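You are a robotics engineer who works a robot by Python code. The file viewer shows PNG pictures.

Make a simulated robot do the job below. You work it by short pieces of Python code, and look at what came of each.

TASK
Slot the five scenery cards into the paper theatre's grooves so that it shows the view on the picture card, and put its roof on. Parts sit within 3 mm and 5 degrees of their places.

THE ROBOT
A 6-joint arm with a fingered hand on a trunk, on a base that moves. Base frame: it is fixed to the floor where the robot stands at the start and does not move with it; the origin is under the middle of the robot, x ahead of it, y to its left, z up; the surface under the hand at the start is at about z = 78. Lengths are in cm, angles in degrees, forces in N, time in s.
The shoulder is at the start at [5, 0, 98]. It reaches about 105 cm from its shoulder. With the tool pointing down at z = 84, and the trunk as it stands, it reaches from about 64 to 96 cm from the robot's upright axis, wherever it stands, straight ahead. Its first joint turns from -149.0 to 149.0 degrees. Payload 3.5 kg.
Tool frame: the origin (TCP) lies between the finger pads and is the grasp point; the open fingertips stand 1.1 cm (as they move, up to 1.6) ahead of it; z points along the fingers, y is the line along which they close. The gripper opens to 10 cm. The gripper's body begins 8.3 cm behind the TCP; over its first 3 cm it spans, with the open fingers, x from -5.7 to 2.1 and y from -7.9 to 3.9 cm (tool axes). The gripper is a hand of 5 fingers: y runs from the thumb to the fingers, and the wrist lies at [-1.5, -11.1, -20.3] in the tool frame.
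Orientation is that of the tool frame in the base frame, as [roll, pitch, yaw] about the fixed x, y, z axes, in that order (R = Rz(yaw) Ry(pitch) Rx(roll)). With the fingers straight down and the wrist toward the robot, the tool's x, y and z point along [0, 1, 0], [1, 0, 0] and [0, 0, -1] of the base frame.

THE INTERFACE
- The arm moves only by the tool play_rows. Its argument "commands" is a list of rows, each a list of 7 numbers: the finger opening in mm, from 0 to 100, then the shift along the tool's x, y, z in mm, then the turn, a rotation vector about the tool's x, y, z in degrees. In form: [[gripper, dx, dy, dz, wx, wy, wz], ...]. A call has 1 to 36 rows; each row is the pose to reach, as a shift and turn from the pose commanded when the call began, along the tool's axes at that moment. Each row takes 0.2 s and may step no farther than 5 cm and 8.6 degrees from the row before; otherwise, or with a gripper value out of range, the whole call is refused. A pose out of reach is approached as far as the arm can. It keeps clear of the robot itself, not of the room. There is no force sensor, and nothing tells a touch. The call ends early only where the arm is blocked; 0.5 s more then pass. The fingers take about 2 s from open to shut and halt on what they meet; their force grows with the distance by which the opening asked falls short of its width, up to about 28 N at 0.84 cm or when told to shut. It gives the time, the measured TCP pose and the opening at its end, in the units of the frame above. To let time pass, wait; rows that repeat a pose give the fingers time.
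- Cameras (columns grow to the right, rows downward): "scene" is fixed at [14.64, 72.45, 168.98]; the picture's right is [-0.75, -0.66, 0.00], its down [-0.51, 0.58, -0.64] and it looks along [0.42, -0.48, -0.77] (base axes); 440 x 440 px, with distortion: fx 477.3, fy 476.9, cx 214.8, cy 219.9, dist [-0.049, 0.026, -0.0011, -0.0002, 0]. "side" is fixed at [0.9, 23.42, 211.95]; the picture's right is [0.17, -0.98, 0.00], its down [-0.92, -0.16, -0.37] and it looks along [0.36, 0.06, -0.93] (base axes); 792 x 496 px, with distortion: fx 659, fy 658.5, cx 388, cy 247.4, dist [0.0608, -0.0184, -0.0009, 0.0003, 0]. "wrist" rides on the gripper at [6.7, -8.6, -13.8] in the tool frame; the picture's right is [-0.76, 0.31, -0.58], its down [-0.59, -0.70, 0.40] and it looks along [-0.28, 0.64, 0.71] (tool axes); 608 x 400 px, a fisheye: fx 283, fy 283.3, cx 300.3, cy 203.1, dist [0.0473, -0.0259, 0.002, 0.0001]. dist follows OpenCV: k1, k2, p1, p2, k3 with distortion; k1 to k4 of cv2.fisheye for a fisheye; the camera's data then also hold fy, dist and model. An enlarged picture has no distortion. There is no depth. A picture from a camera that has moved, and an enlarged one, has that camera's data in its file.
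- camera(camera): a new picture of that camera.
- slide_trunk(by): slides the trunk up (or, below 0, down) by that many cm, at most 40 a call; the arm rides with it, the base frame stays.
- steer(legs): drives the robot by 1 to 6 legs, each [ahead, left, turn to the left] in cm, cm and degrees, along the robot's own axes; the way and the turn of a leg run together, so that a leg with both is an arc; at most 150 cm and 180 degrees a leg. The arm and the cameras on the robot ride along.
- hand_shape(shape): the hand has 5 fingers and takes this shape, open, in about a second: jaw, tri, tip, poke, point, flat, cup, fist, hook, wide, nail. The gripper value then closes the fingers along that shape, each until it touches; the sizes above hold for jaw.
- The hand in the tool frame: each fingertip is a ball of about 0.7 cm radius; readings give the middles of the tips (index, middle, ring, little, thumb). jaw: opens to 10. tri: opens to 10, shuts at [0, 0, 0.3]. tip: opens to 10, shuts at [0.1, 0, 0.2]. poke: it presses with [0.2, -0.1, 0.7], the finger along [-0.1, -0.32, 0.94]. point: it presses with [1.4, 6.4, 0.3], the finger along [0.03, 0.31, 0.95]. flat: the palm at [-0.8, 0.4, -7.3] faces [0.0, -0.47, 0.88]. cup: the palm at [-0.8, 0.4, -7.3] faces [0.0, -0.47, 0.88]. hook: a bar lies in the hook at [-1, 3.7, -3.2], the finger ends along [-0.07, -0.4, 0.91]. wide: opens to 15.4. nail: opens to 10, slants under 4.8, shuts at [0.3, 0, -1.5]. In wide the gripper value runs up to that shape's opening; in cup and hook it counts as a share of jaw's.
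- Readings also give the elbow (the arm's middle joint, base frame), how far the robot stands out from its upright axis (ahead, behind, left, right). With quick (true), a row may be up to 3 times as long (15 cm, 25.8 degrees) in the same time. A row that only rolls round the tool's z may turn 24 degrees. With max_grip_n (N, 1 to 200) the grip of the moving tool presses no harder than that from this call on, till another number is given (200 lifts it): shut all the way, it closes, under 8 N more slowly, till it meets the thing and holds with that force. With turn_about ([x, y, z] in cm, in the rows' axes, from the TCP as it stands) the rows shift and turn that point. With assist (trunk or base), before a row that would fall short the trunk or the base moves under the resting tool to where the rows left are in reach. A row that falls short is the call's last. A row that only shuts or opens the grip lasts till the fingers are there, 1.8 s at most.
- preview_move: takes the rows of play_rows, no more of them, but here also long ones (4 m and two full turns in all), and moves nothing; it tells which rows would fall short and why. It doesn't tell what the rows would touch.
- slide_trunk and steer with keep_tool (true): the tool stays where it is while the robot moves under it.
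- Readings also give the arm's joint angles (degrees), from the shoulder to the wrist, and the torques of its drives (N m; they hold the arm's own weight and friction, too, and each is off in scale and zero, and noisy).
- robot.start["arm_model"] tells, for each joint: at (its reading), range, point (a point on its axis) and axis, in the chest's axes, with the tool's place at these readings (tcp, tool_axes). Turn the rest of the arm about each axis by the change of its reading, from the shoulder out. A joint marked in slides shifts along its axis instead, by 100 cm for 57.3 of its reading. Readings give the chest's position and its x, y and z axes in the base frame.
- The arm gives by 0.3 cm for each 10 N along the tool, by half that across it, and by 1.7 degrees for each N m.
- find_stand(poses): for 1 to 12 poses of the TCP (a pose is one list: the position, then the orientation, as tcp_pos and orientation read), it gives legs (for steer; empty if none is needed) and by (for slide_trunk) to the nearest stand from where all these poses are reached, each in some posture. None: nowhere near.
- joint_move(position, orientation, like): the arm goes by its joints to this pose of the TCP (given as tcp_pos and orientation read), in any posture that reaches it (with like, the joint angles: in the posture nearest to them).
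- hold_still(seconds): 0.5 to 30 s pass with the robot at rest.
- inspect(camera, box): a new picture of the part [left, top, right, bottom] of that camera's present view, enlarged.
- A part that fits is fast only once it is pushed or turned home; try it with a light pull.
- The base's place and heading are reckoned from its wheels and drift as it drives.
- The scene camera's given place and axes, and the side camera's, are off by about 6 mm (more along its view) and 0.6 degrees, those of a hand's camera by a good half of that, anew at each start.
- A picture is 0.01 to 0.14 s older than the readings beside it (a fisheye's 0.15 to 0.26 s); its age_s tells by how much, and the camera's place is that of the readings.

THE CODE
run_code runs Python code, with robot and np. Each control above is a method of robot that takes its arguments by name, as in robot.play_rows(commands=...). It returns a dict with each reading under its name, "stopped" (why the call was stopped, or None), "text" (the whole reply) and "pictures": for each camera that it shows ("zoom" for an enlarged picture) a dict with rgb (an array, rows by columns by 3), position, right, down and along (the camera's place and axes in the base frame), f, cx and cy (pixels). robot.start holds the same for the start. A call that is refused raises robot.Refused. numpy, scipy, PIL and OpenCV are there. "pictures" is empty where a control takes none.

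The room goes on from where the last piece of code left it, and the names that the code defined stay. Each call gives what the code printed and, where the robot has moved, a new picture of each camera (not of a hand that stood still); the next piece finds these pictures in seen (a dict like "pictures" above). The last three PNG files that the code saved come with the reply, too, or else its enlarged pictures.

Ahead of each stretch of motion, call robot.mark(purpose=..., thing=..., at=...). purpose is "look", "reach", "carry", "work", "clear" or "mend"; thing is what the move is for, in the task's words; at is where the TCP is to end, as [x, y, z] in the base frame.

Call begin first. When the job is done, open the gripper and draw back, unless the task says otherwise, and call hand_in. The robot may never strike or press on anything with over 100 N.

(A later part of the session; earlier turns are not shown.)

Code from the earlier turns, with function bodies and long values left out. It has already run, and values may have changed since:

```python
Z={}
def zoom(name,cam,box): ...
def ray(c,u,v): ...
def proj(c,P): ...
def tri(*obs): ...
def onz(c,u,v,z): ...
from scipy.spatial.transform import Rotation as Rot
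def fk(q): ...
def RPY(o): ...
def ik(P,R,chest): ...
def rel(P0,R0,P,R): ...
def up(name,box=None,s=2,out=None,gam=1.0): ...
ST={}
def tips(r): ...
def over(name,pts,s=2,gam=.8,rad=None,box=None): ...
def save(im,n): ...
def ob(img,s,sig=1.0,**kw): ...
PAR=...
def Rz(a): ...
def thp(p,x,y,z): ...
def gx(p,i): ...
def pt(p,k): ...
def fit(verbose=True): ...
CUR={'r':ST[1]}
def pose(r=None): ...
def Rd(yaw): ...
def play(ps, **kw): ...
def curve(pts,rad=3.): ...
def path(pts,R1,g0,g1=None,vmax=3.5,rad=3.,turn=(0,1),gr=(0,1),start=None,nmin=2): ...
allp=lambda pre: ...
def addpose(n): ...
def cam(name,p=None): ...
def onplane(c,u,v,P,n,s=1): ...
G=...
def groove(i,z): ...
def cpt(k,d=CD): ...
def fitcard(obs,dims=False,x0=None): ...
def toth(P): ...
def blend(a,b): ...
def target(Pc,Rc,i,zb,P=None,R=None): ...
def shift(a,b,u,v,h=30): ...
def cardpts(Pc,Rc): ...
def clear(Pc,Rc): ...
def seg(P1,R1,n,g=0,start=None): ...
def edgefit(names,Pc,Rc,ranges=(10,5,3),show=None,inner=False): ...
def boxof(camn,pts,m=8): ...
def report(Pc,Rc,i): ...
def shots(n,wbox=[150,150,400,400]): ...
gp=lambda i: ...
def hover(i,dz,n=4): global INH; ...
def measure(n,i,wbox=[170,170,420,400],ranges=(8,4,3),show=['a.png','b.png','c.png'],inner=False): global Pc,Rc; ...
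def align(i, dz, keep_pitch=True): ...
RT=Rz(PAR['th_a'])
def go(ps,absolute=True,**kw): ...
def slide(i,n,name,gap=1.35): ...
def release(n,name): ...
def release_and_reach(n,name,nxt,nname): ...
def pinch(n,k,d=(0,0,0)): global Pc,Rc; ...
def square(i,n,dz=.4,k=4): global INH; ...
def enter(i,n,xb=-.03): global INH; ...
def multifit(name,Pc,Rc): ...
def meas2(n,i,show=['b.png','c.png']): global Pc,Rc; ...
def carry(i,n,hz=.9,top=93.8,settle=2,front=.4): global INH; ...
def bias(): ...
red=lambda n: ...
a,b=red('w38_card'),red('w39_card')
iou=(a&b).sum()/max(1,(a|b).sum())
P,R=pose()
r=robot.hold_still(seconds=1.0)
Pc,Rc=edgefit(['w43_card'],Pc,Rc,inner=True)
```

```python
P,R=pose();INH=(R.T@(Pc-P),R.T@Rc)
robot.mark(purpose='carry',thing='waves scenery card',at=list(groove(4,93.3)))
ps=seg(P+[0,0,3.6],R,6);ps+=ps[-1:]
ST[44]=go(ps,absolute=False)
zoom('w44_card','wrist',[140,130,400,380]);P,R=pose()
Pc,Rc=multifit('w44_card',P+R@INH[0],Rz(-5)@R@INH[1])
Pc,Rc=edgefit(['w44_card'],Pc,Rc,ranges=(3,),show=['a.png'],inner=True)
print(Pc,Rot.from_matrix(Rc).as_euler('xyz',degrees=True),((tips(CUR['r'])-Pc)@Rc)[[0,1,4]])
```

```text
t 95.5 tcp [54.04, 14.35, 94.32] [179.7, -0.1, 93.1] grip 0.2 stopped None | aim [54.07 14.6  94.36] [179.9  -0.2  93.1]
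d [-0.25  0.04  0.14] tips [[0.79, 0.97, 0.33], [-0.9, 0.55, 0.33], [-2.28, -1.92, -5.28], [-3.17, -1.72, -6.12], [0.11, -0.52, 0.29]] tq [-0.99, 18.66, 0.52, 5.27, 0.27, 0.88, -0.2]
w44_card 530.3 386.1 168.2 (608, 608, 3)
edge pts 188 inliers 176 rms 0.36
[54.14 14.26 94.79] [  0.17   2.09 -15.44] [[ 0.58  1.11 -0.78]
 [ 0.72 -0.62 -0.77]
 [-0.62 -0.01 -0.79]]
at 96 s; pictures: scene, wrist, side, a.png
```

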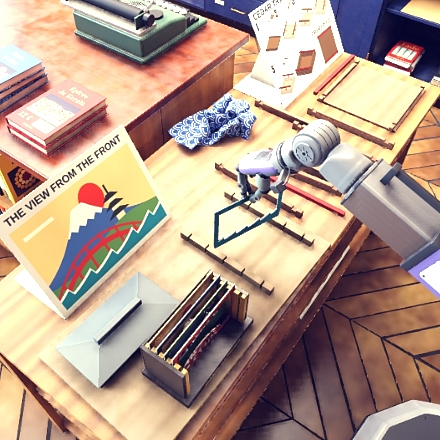

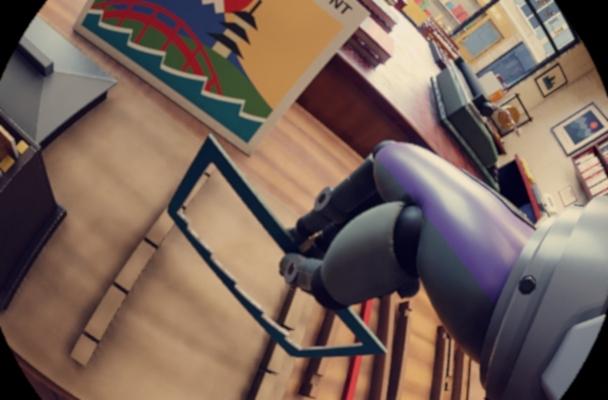

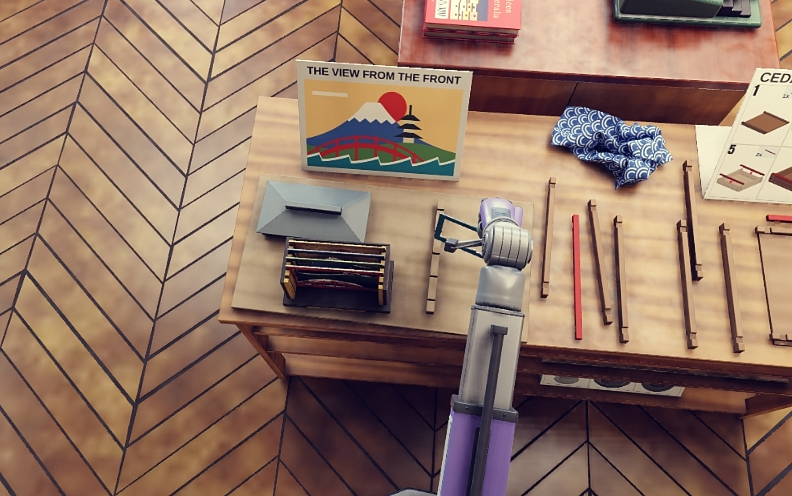

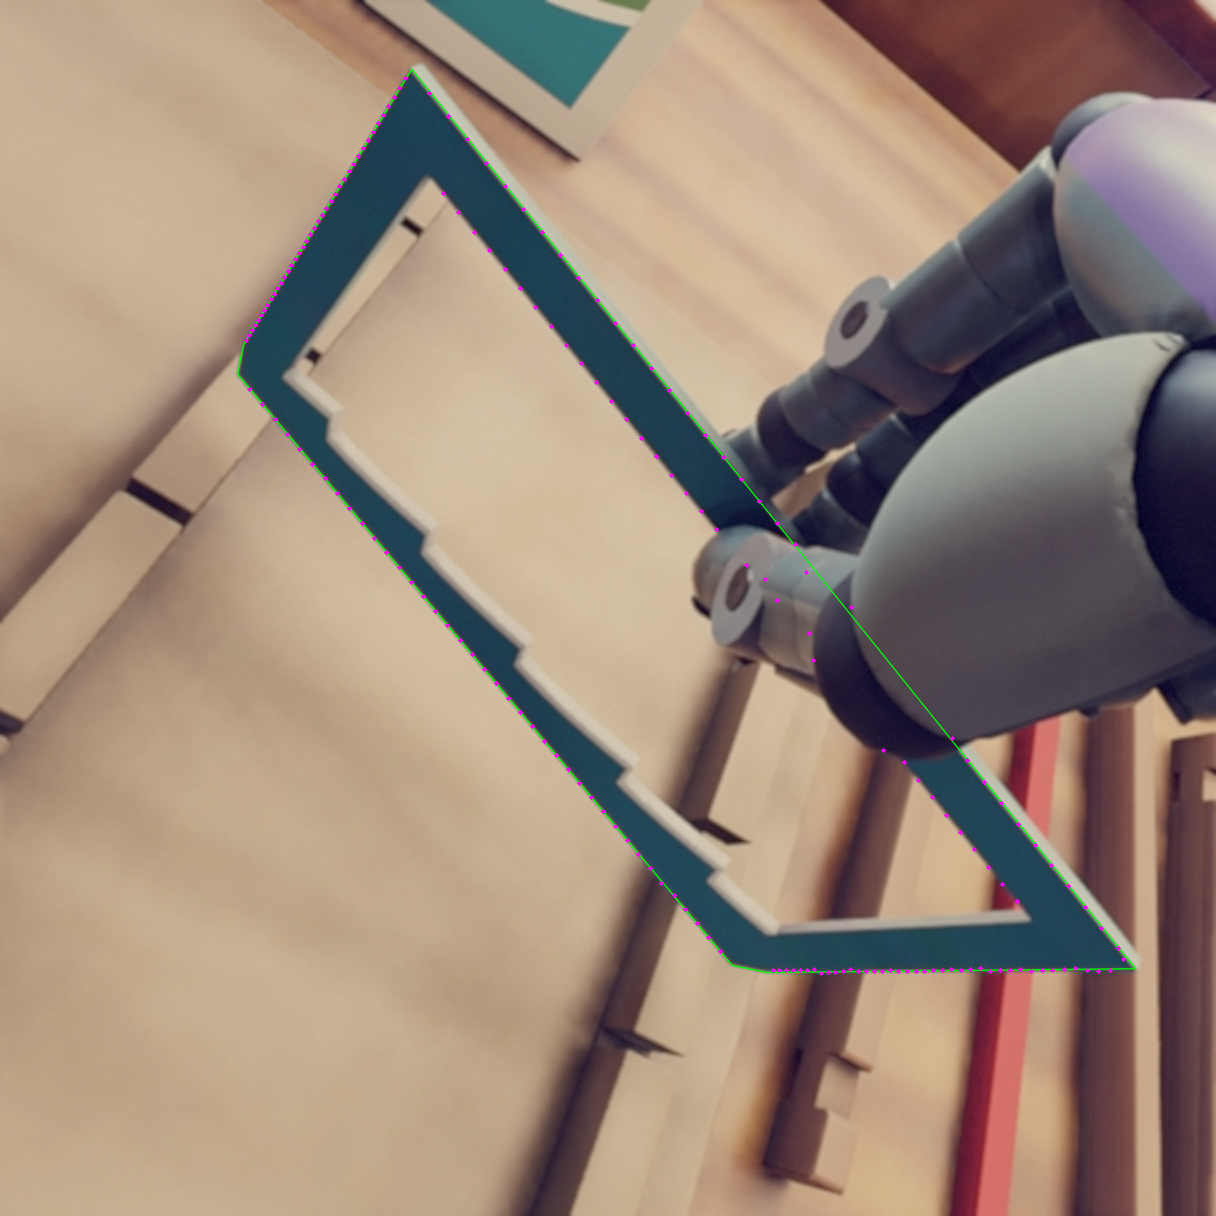

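```python
carry(4,45,hz=2.2,top=93.9,front=0)
meas2(45,4)
```

```text
20
t 99.6 tcp [40.47, 41.93, 104.09] [178.2, 0.5, 114.5] grip 0.0 stopped None | aim [ 40.4   41.83 103.95] [177.78   0.73 114.39]
d [-0.32 -0.06  0.01] tips [[0.85, 1.06, 0.35], [-0.9, 0.55, 0.33], [-2.28, -1.92, -5.28], [-3.17, -1.72, -6.12], [0.13, -0.74, 0.23]] tq [-0.84, 16.99, 0.34, 10.22, 0.19, 0.9, -0.18]
w45_card 530.3 386.1 168.2 (608, 608, 3)
c45_card 1485.6 291.5 -47.1 (440, 440, 3)
s45_card 2525.4 598.5 219.9 (498, 792, 3)
edge pts 183 inliers 173 rms 0.44
wrist vs groove: roll,pitch,yaw [0.81 2.73 1.37] bL [-0.65  9.44  2.48] bR [-0.22 -9.07  2.22] top [ 0.13  0.03 14.03]
tips in card [[0.66, 1.24, -0.79], [0.69, -0.59, -0.74], [-0.85, 0.01, -0.77]]
edge pts 352 inliers 268 rms 0.36
fixed vs groove: roll,pitch,yaw [0.93 2.54 1.46] bL [-0.63  9.47  2.41] bR [-0.18 -9.03  2.11] top [ 0.12  0.04 13.94]
tips in card [[0.66, 1.22, -0.7], [0.69, -0.6, -0.65], [-0.85, 0.0, -0.68]]
at 100 s; pictures: scene, wrist, side, a.png, b.png, c.png
```

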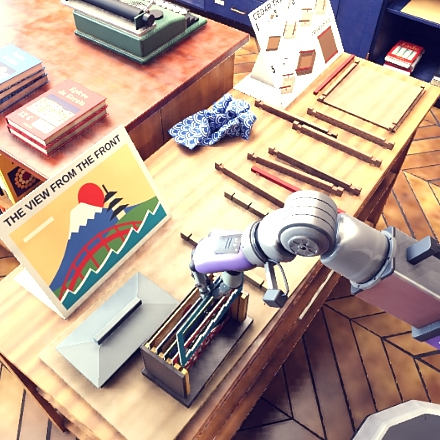

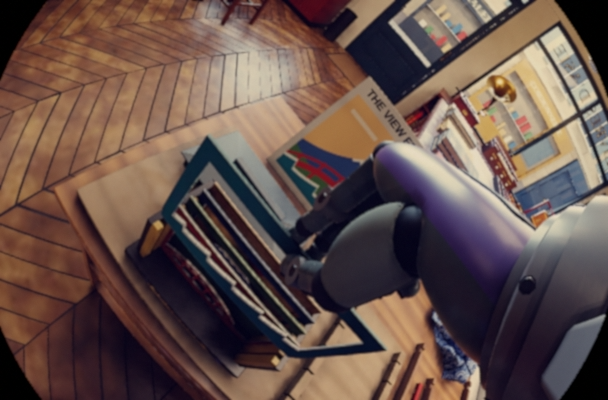

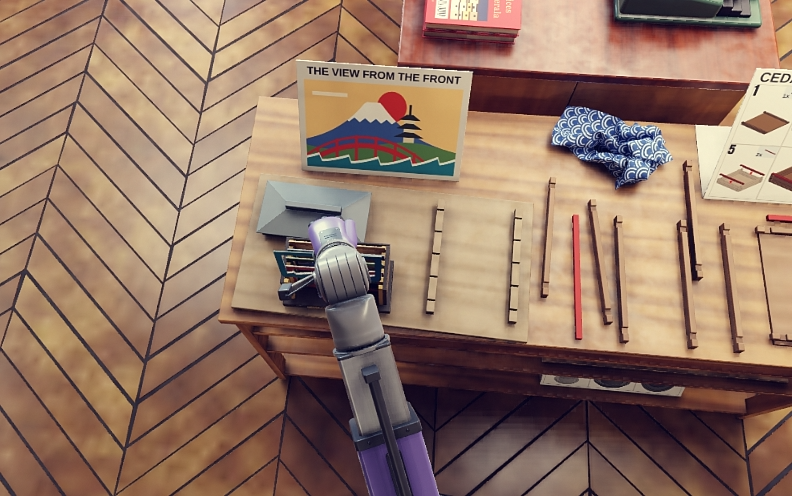

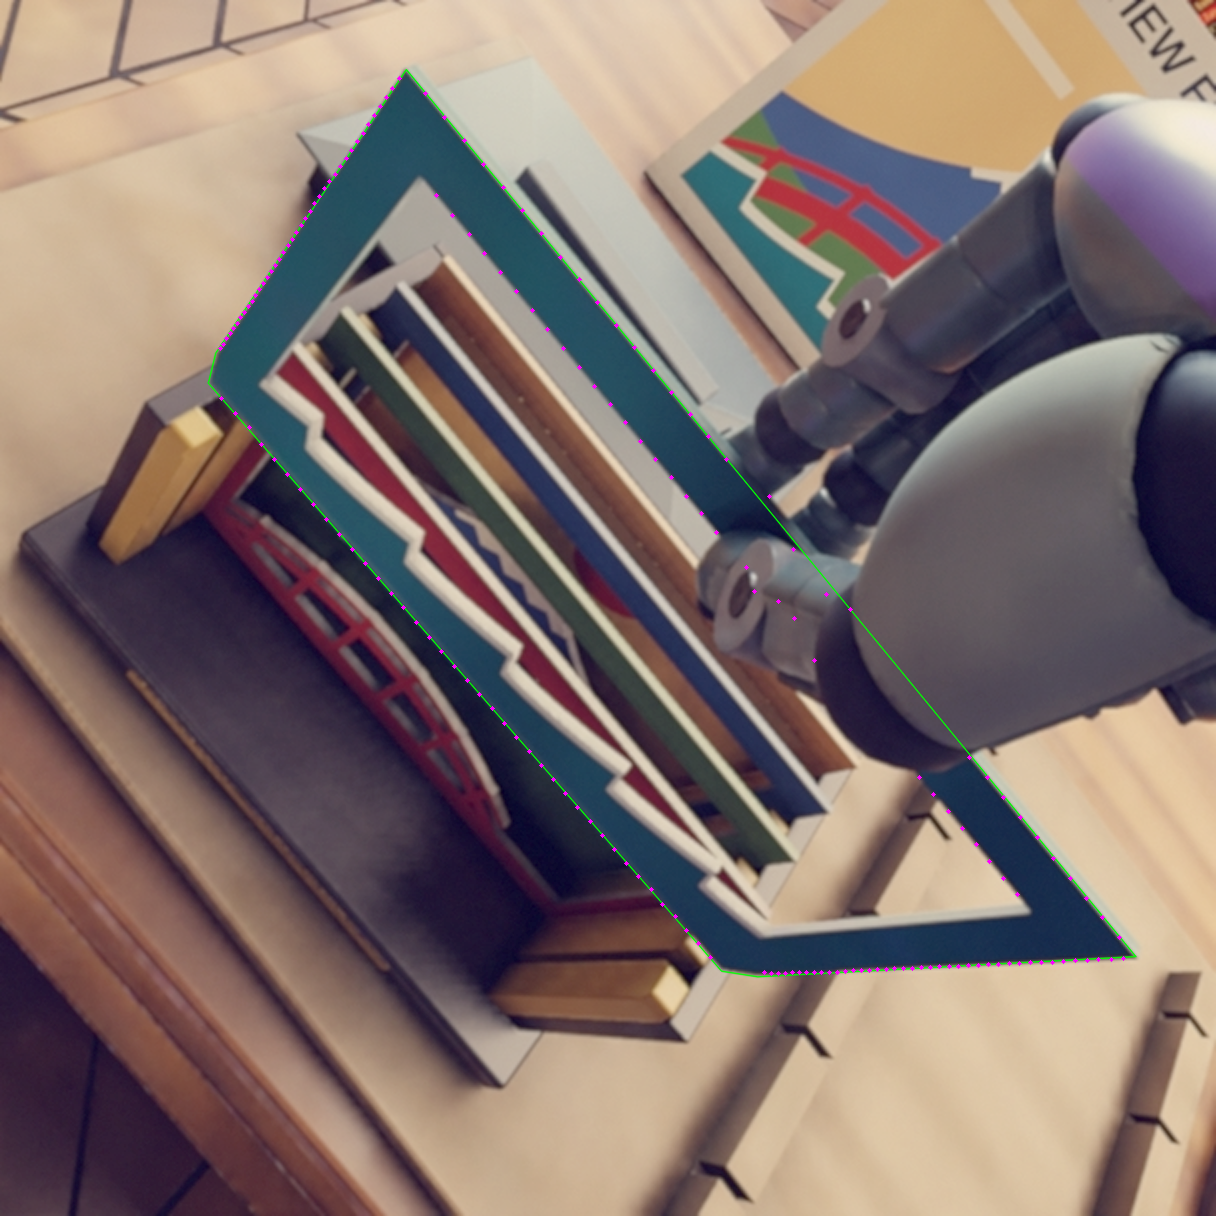

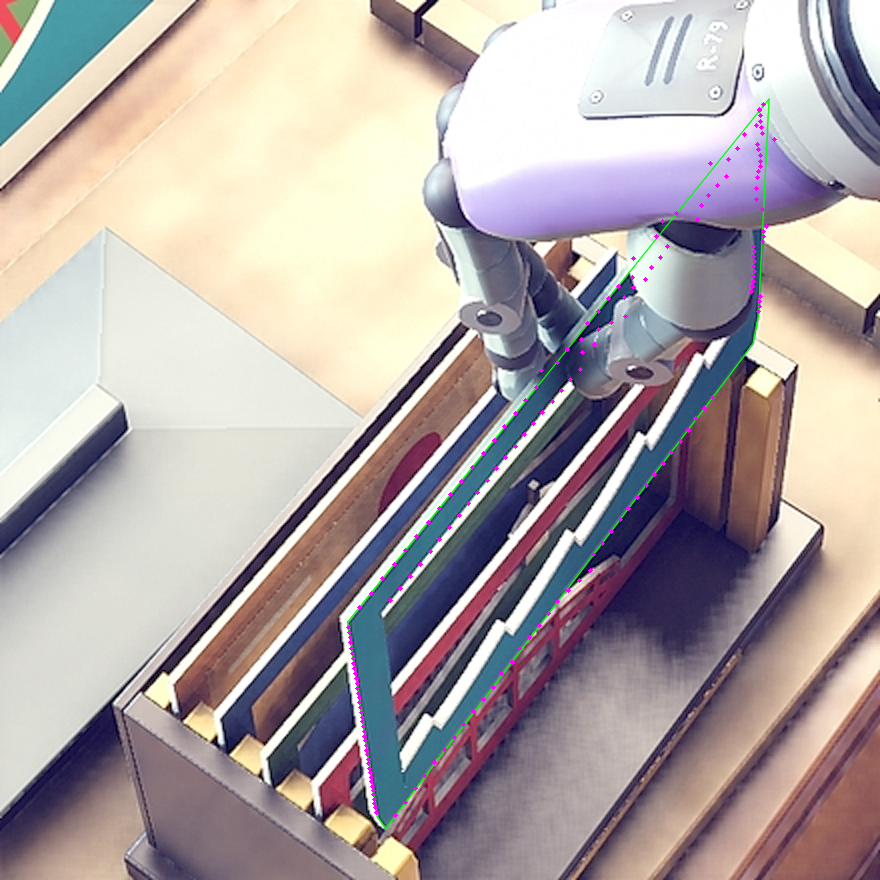

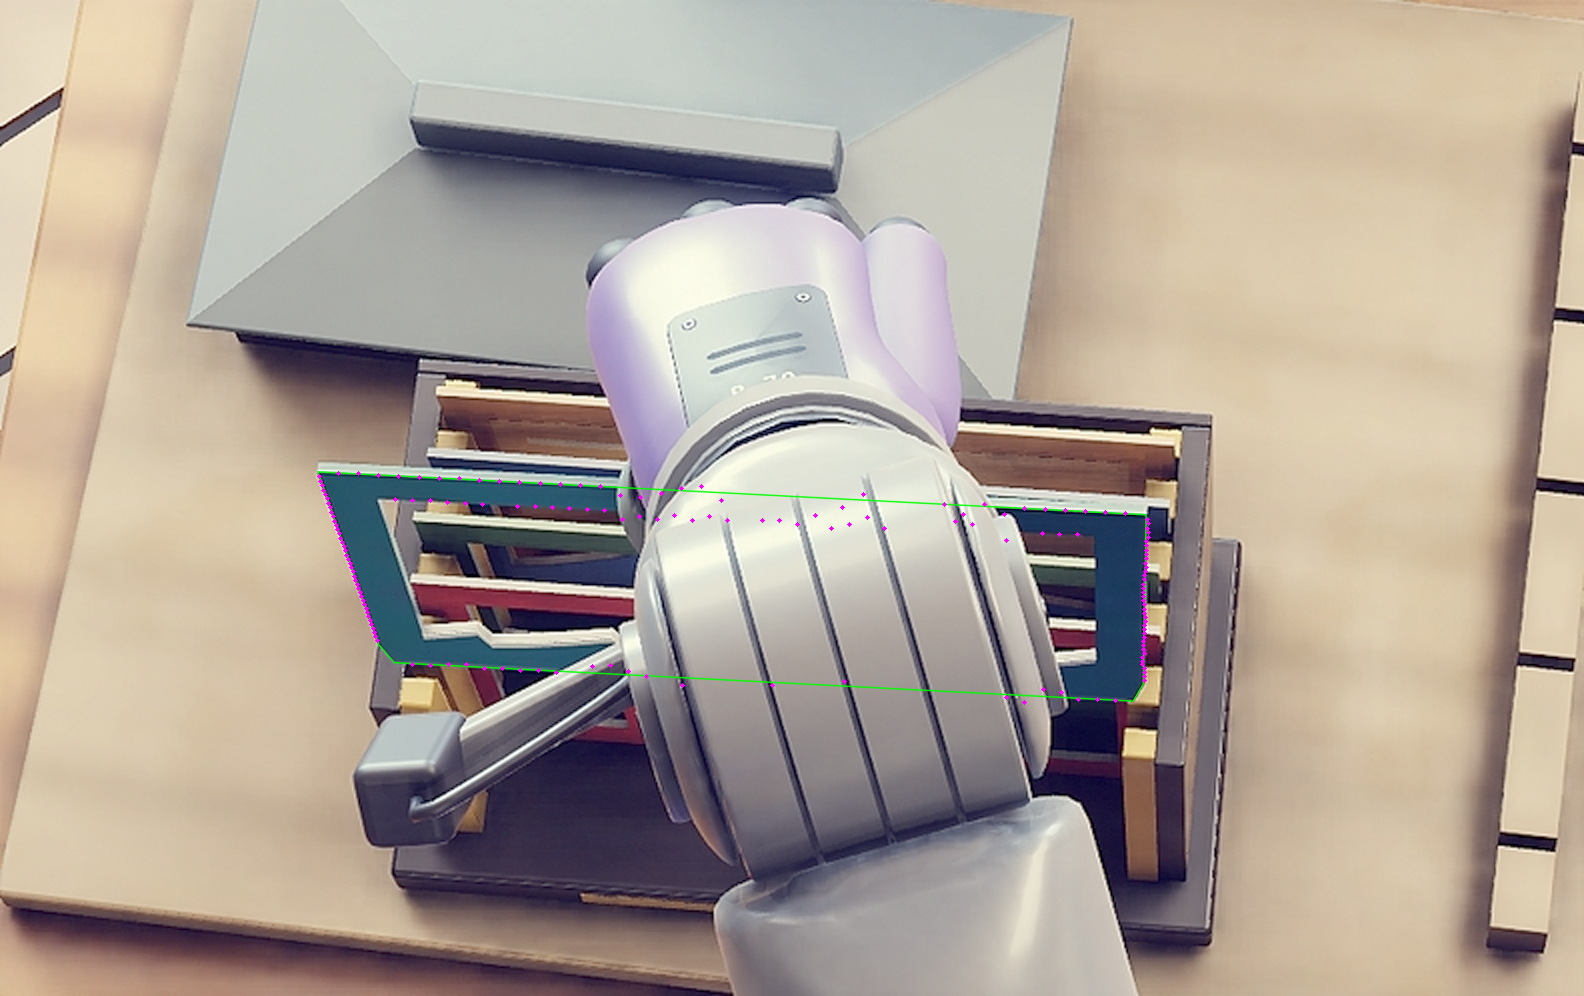

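```python
square(4,46,dz=.5,k=4)
meas2(46,4,show=None)
```

```text
t 101.0 tcp [40.37, 41.89, 102.24] [175.7, 1.8, 113.0] grip 0.0 stopped None | aim [ 40.38  41.87 102.34] [176.05   2.14 113.02]
d [-0.32 -0.08  0.1 ] tips [[0.85, 1.06, 0.35], [-0.9, 0.55, 0.33], [-2.28, -1.92, -5.28], [-3.17, -1.72, -6.12], [0.13, -0.74, 0.23]] tq [-1.0, 16.36, 0.57, 9.78, 0.18, 0.94, -0.17]
w46_card 530.3 386.1 168.2 (608, 608, 3)
c46_card 1485.6 291.5 -47.1 (440, 440, 3)
s46_card 2525.4 598.5 219.9 (498, 792, 3)
edge pts 182 inliers 172 rms 0.46
wrist vs groove: roll,pitch,yaw [ 0.12  0.06 -0.1 ] bL [0.08 9.32 0.47] bR [ 0.05 -9.2   0.44] top [ 0.08  0.04 12.15]
tips in card [[0.58, 1.2, -0.74], [0.61, -0.62, -0.7], [-0.93, -0.02, -0.73]]
edge pts 311 inliers 249 rms 0.42
fixed vs groove: roll,pitch,yaw [ 0.25 -0.05  0.04] bL [0.04 9.32 0.52] bR [ 0.05 -9.19  0.44] top [ 0.04  0.01 12.18]
tips in card [[0.63, 1.22, -0.77], [0.65, -0.6, -0.73], [-0.89, 0.01, -0.76]]
at 101 s; pictures: scene, wrist, side, 252_zoom.png, 253_zoom.png, 254_zoom.png
```

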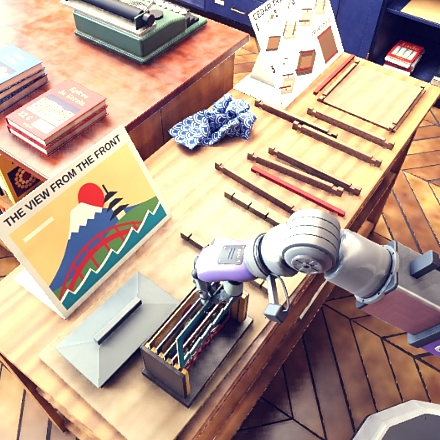

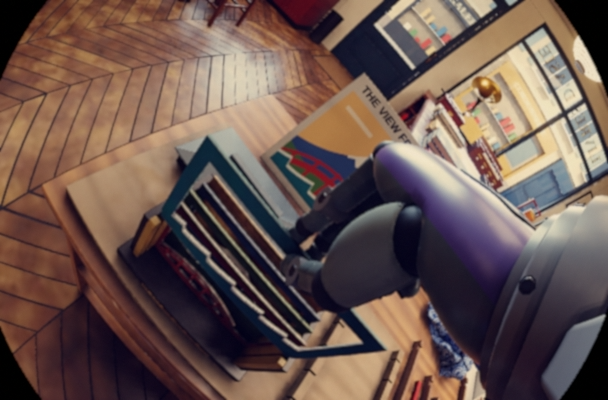

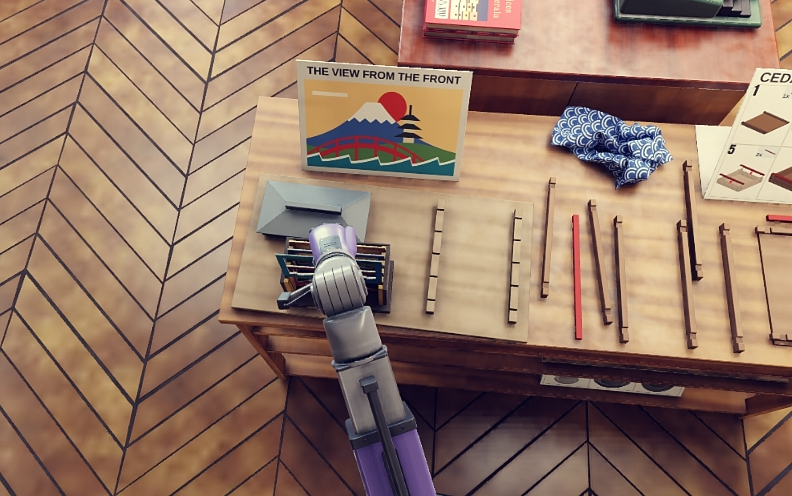

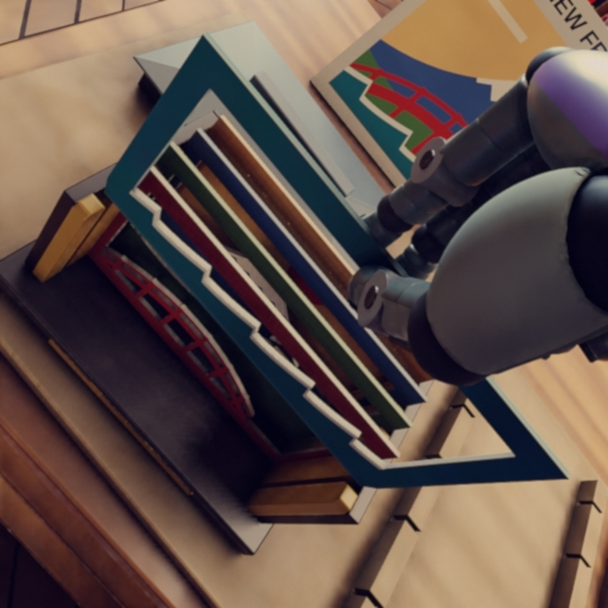

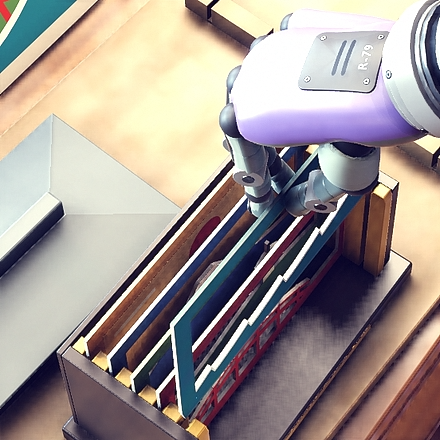

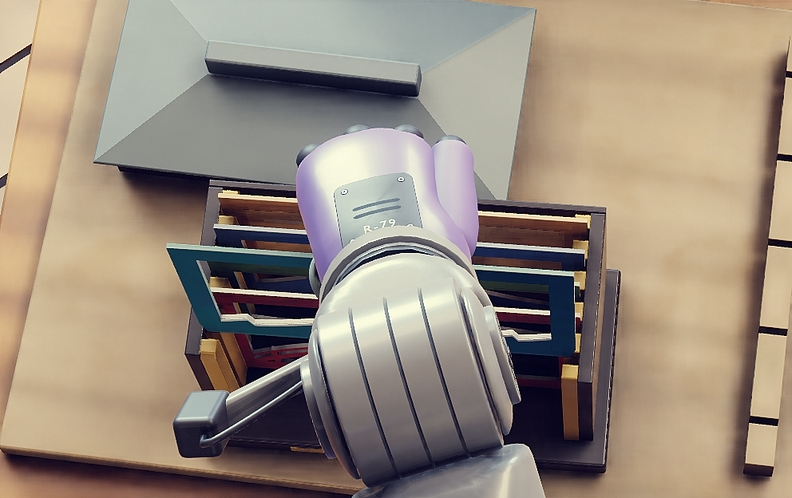

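```python
P,R=pose();INH=(R.T@(Pc-P),R.T@Rc);d=RT@[-.06,-.04,0]
ST[47]=go([(0,P+d-[0,0,z],R) for z in(.2,.6,1.05,1.5,1.8,1.9)],absolute=False)
meas2(47,4,show=None);up('s47_card',[130,180,640,450],3,'a.png',.8);up('w47_card',None,2,'b.png',.7);
```

```text
t 102.6 tcp [40.33, 41.56, 100.44] [175.7, 1.8, 113.0] grip 0.0 stopped None | aim [ 40.31  41.84 100.34] [175.7   1.8 113. ]
d [-0.33  0.21  0.  ] tips [[0.85, 0.92, 0.33], [-0.92, 0.09, 0.34], [-2.28, -1.92, -5.28], [-3.17, -1.72, -6.12], [0.09, -0.29, 0.2]] tq [-1.48, 17.08, 0.37, 8.59, 0.08, 0.84, -0.13]
w47_card 530.3 386.1 168.2 (608, 608, 3)
c47_card 1485.6 291.5 -47.1 (440, 440, 3)
s47_card 2525.4 598.5 219.9 (498, 792, 3)
edge pts 158 inliers 103 rms 0.44
wrist vs groove: roll,pitch,yaw [-0.5  -3.91 -0.24] bL [ 0.99  9.39 -2.02] bR [ 0.9  -9.12 -1.86] top [0.15 0.24 9.73]
tips in card [[0.29, 0.64, -0.12], [0.03, -1.3, -0.14], [-0.64, -0.45, -0.01]]
edge pts 168 inliers 95 rms 0.48
fixed vs groove: roll,pitch,yaw [-0.54 -5.27  2.55] bL [ 0.54  9.45 -0.73] bR [ 1.35 -9.05 -0.55] top [-0.14  0.26 11.01]
tips in card [[0.49, 0.6, -1.43], [0.13, -1.32, -1.43], [-0.49, -0.44, -1.29]]
at 103 s; pictures: scene, wrist, side, a.png, b.png
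```

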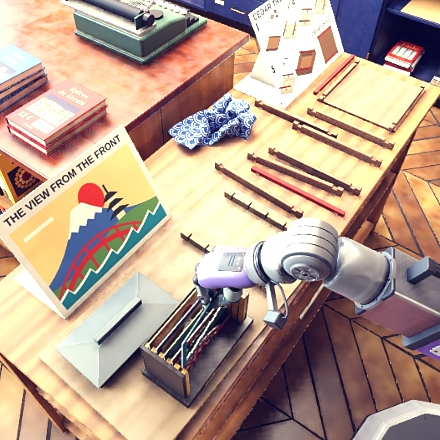

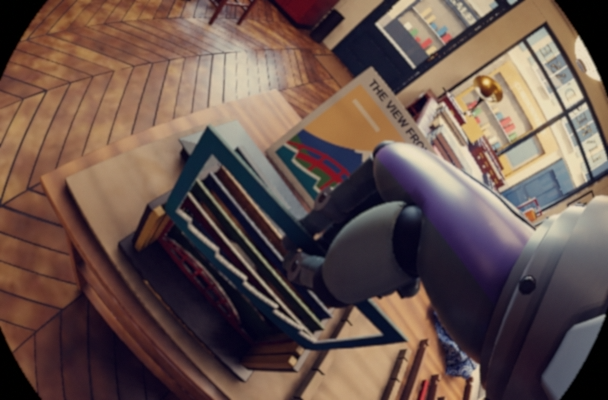

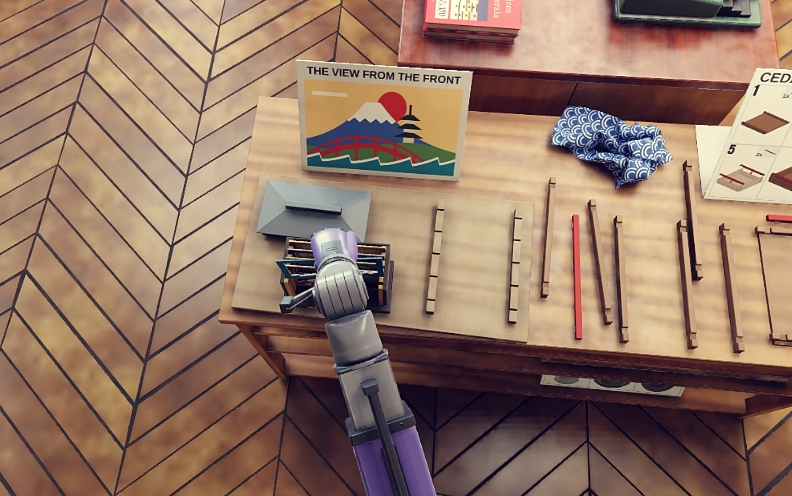

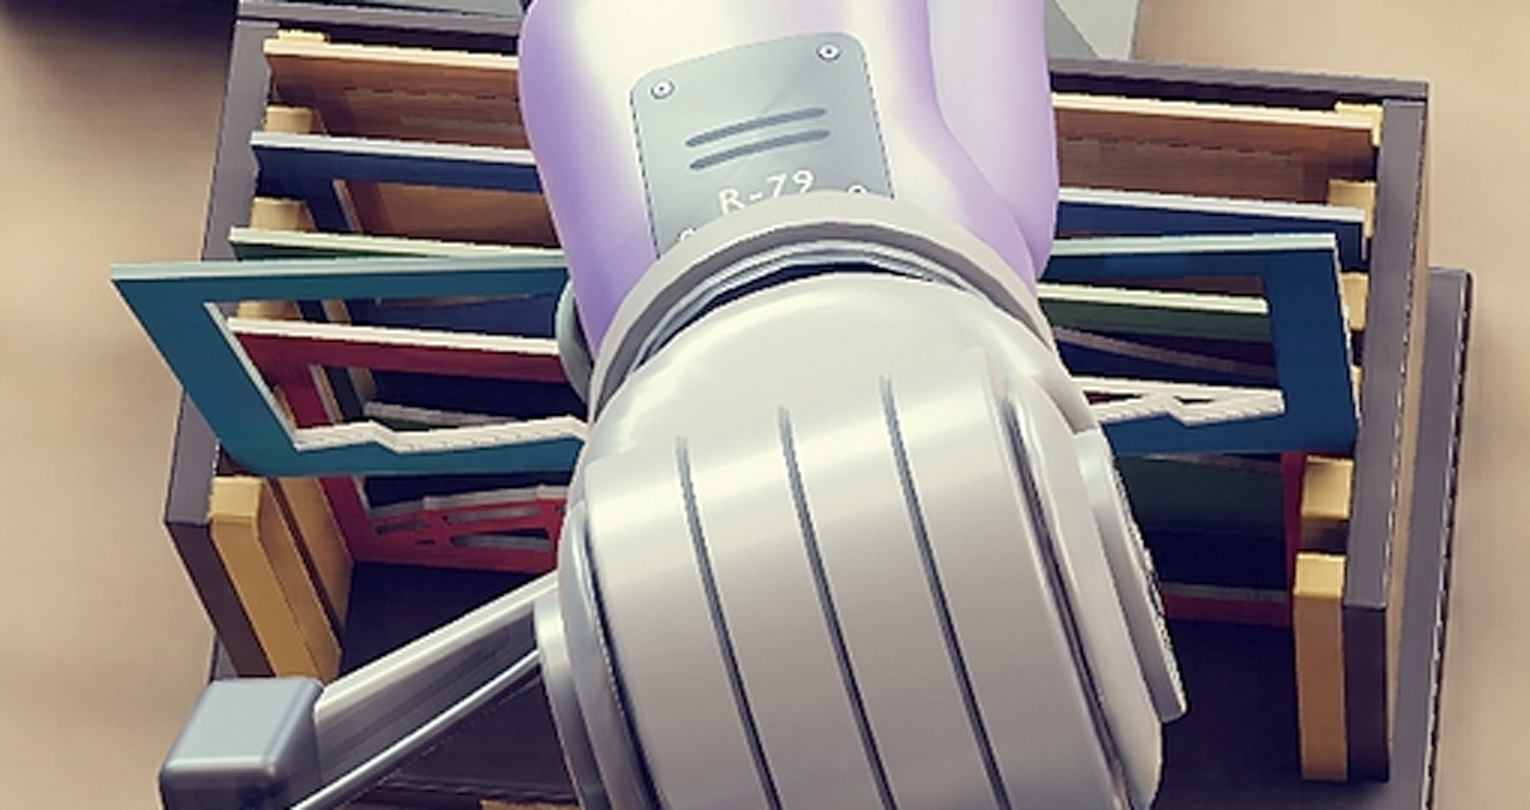

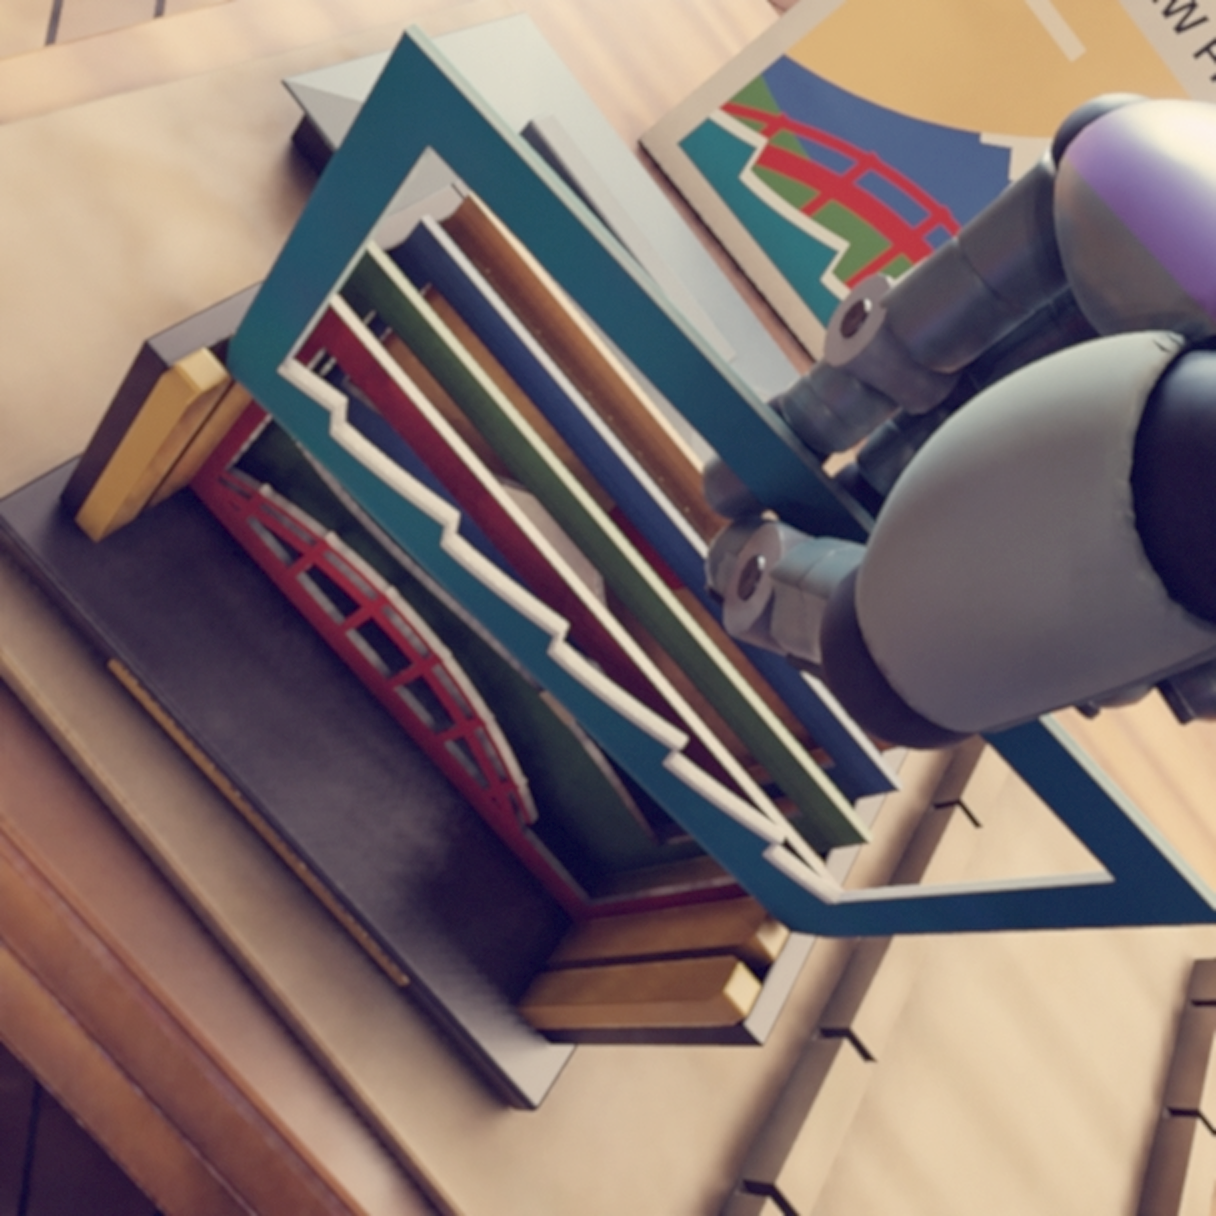

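```python
Pc,Rc=fitcard([('w47_card',2,dict(TL=(407,31),iTL=(429,146),iTR=(1114,880),cL=(229,342),bL=(228,372),bR=(794,930))),
('s47_card',1,dict(TL=(167,273),iTL=(198,281),TR=(574.7,262.7),iTR=(551.3,272),bL=(218.3,338.7),bR=(578.7,331.3)))]);report(Pc,Rc,4)
pw,rw=edgefit(['w47_card'],Pc,Rc,ranges=(4,3),inner=True);report(pw,rw,4)
Pc,Rc=edgefit(['c47_card','s47_card'],Pc,Rc,ranges=(4,3),inner=True,show=['a.png']);report(Pc,Rc,4)
zoom('w47_g','wrist',[255,200,365,310]);zoom('c47_g','scene',[180,270,250,340]);up('w47_g',None,2,'b.png',.55);up('c47_g',None,2,'c.png',.7)
print(ST[47]['text'])
```

```text
card [ 40.4   41.64 102.55  -1.53  -2.88  10.22] rms 2.290394437992463
TL [-3.58 -0.37]
iTL [-2.17  0.21]
iTR [ 1.3  -5.46]
TL [ 1.96 -4.63]
iTL [ 1.6  -3.79]
TR [1.9 1.4]
bR [1.63 4.06]
vs groove: roll,pitch,yaw [-1.53 -2.88  4.37] bL [-0.2   8.83  0.09] bR [ 1.18 -9.62  0.59] top [-0.12 -0.13 12.02]
tips in card [[0.53, 1.02, -2.4], [0.11, -0.89, -2.45], [-0.49, 0.01, -2.31]]
edge pts 179 inliers 164 rms 0.42
vs groove: roll,pitch,yaw [-1.09 -2.83  3.76] bL [-0.2   8.87  0.16] bR [ 1.   -9.6   0.51] top [-0.19 -0.18 12.02]
tips in card [[0.59, 1.06, -2.41], [0.2, -0.86, -2.44], [-0.41, 0.04, -2.32]]
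edge pts 220 inliers 175 rms 0.57
vs groove: roll,pitch,yaw [-1.6  -4.23  4.34] bL [-0.14  8.94  0.3 ] bR [ 1.23 -9.51  0.82] top [-0.34 -0.03 12.22]
tips in card [[0.66, 0.91, -2.63], [0.25, -1.0, -2.67], [-0.35, -0.1, -2.52]]
w47_g 1478.1 249.2 16.5 (608, 608, 3)
c47_g 2976.6 218.6 -313.0 (440, 440, 3)
time: 102.6
tcp_pos: [40.33, 41.56, 100.44]
orientation: [175.7, 1.8, 113.0]
grip_width: 0.0
shape: tri
fingertips: [[0.85, 0.92, 0.33], [-0.92, 0.09, 0.34], [-2.28, -1.92, -5.28], [-3.17, -1.72, -6.12], [0.09, -0.29, 0.2]]
joint angles: [-28.6, 114.1, 0.0, 4.0, -5.5, -72.4, 4.2]
joint torques: [-1.48, 17.08, 0.37, 8.59, 0.08, 0.84, -0.13]
elbow: [19.29, 31.36, 116.23]
joints allow a turn about the tool's z of: [90.0, -60.0]
trunk travel left (down, up): [-47.5, 23.5]
robot x, y, heading: [-21.49, 12.09, -0.3]
stands out: [66.0, 34.5, 33.9, 31.3]
chest position: [-20.33, 12.07, 98.04]
chest axes: [[0.9999, -0.003, -0.0132], [0.003, 1.0, -0.0013], [0.0132, 0.0012, 0.9999]]
at 103 s; pictures: a.png, b.png, c.png
```

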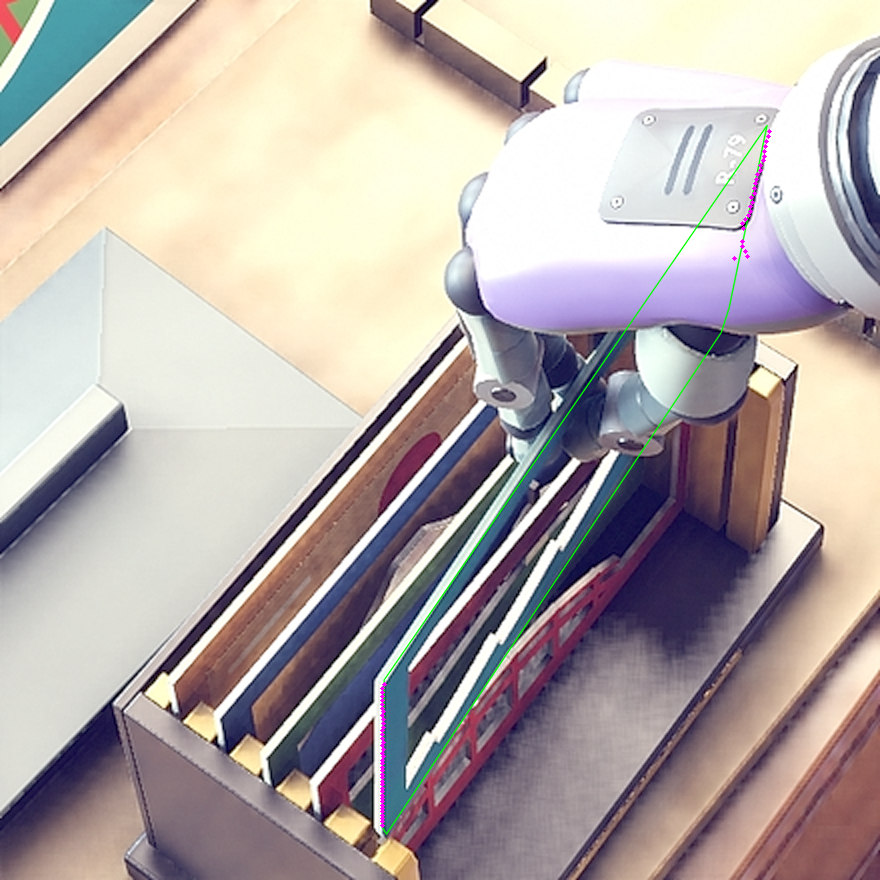

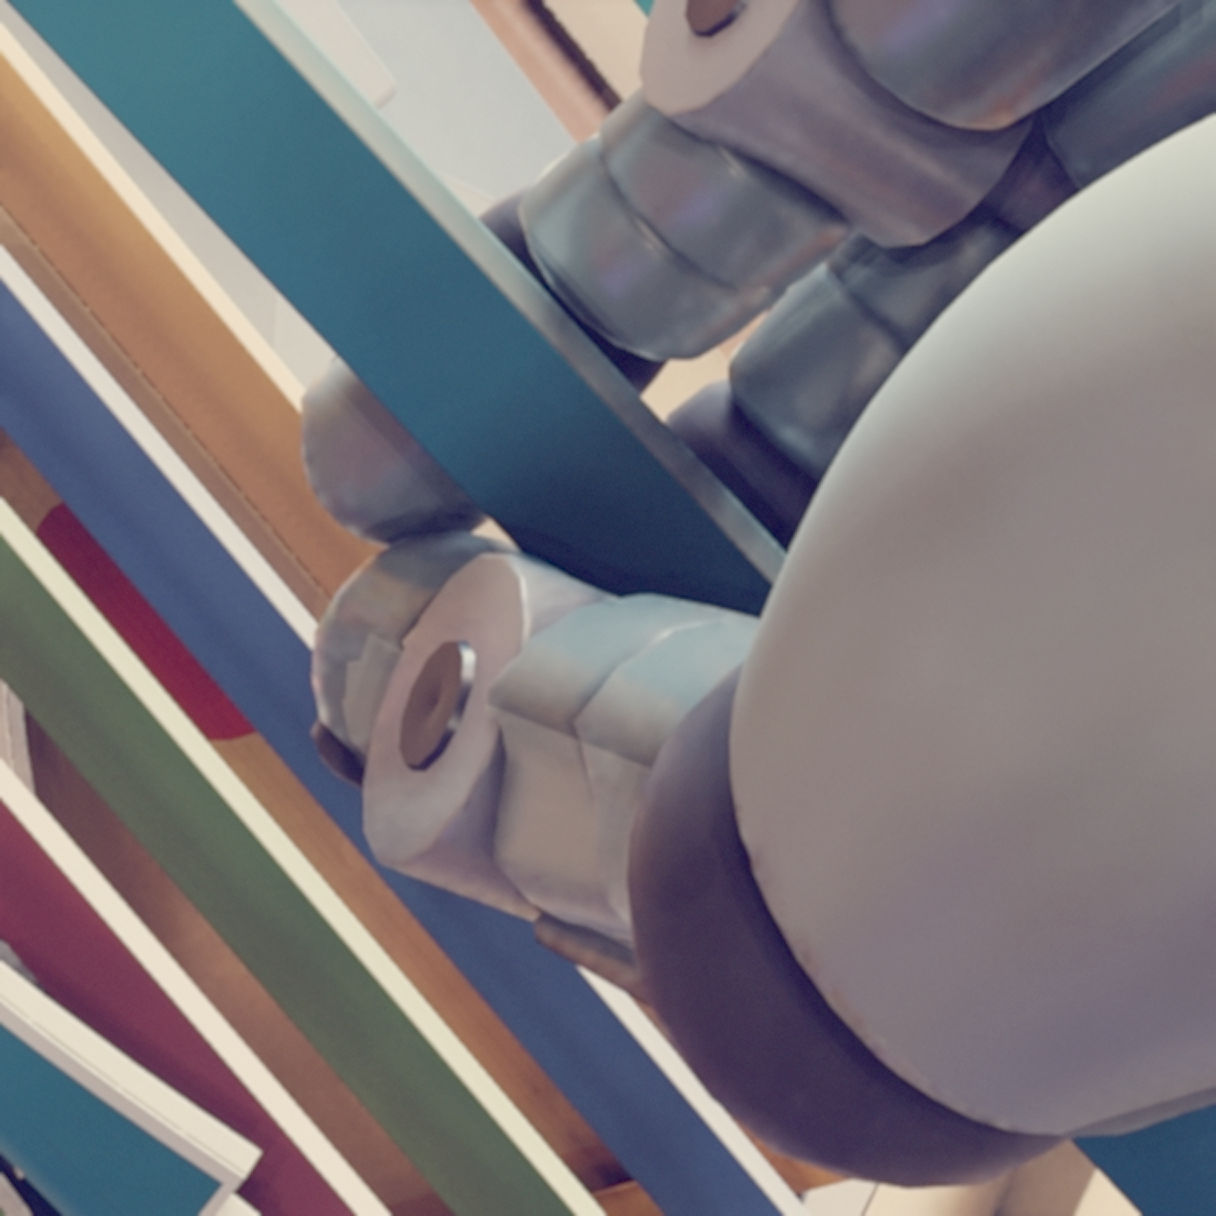

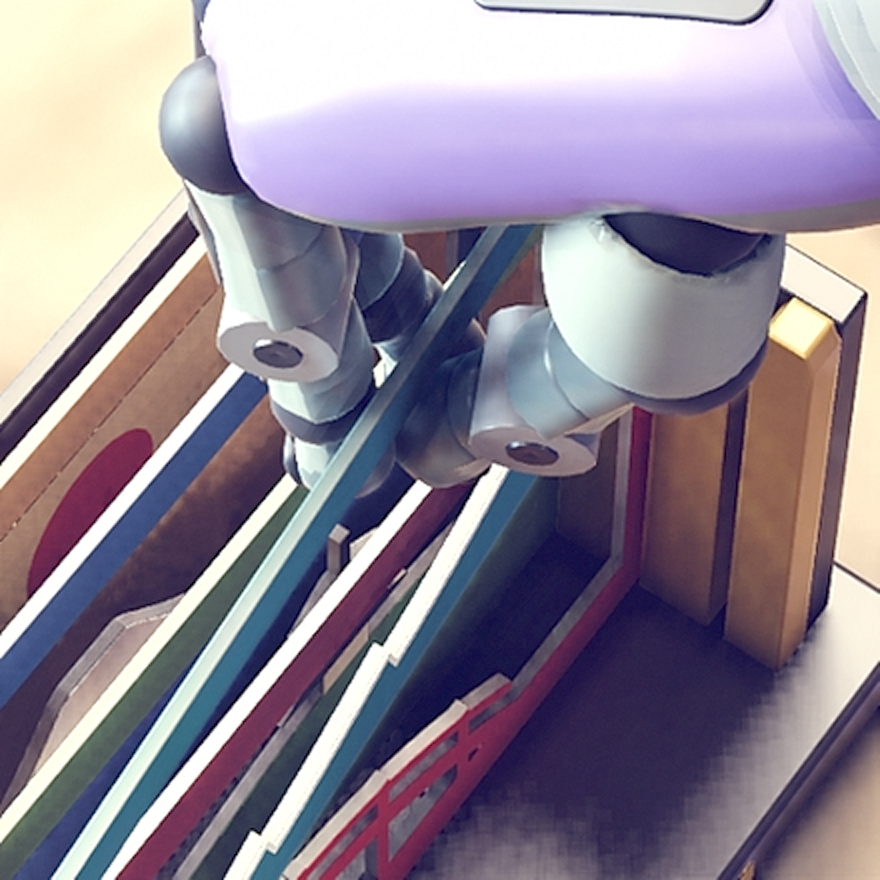

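```python
P,R=pose();INH=(R.T@(Pc-P),R.T@Rc)
r=robot.hold_still(seconds=1.0);CUR['r']=r;ST[48]=r;print(r['time'],r['tcp_pos'],r['grip_width'],r['fingertips'],r['joint torques'])
def shots(n,wbox=[150,110,420,380]):
    zoom(f'w{n}_card','wrist',[150,110,420,380]);zoom(f'c{n}_card','scene',[132,255,272,395]);zoom(f's{n}_card','side',[265,205,405,335])
    return [f'w{n}_card',f'c{n}_card',f's{n}_card']
meas2(48,4)
```

```text
103.6 [40.33, 41.56, 100.46] 0.0 [[0.85, 0.92, 0.33], [-0.92, 0.09, 0.34], [-2.28, -1.92, -5.28], [-3.17, -1.72, -6.12], [0.09, -0.29, 0.2]] [-1.28, 16.64, -0.07, 8.81, 0.17, 0.94, -0.23]
w48_card 513.4 344.6 196.7 (608, 608, 3)
c48_card 1483.0 260.1 -109.3 (440, 440, 3)
s48_card 2525.4 598.5 162.3 (498, 792, 3)
edge pts 179 inliers 167 rms 0.43
wrist vs groove: roll,pitch,yaw [-2.11 -3.59  5.26] bL [-0.23  8.76  0.08] bR [ 1.42 -9.66  0.76] top [-0.17 -0.09 12.09]
tips in card [[0.55, 0.99, -2.45], [0.11, -0.91, -2.51], [-0.47, -0.0, -2.36]]
edge pts 218 inliers 162 rms 0.37
fixed vs groove: roll,pitch,yaw [-1.89 -4.01  4.95] bL [-0.14  8.92  0.08] bR [ 1.41 -9.52  0.69] top [-0.21  0.01 12.05]
tips in card [[0.57, 0.88, -2.43], [0.13, -1.02, -2.47], [-0.46, -0.12, -2.32]]
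at 104 s; pictures: scene, wrist, side, a.png, b.png, c.png
```

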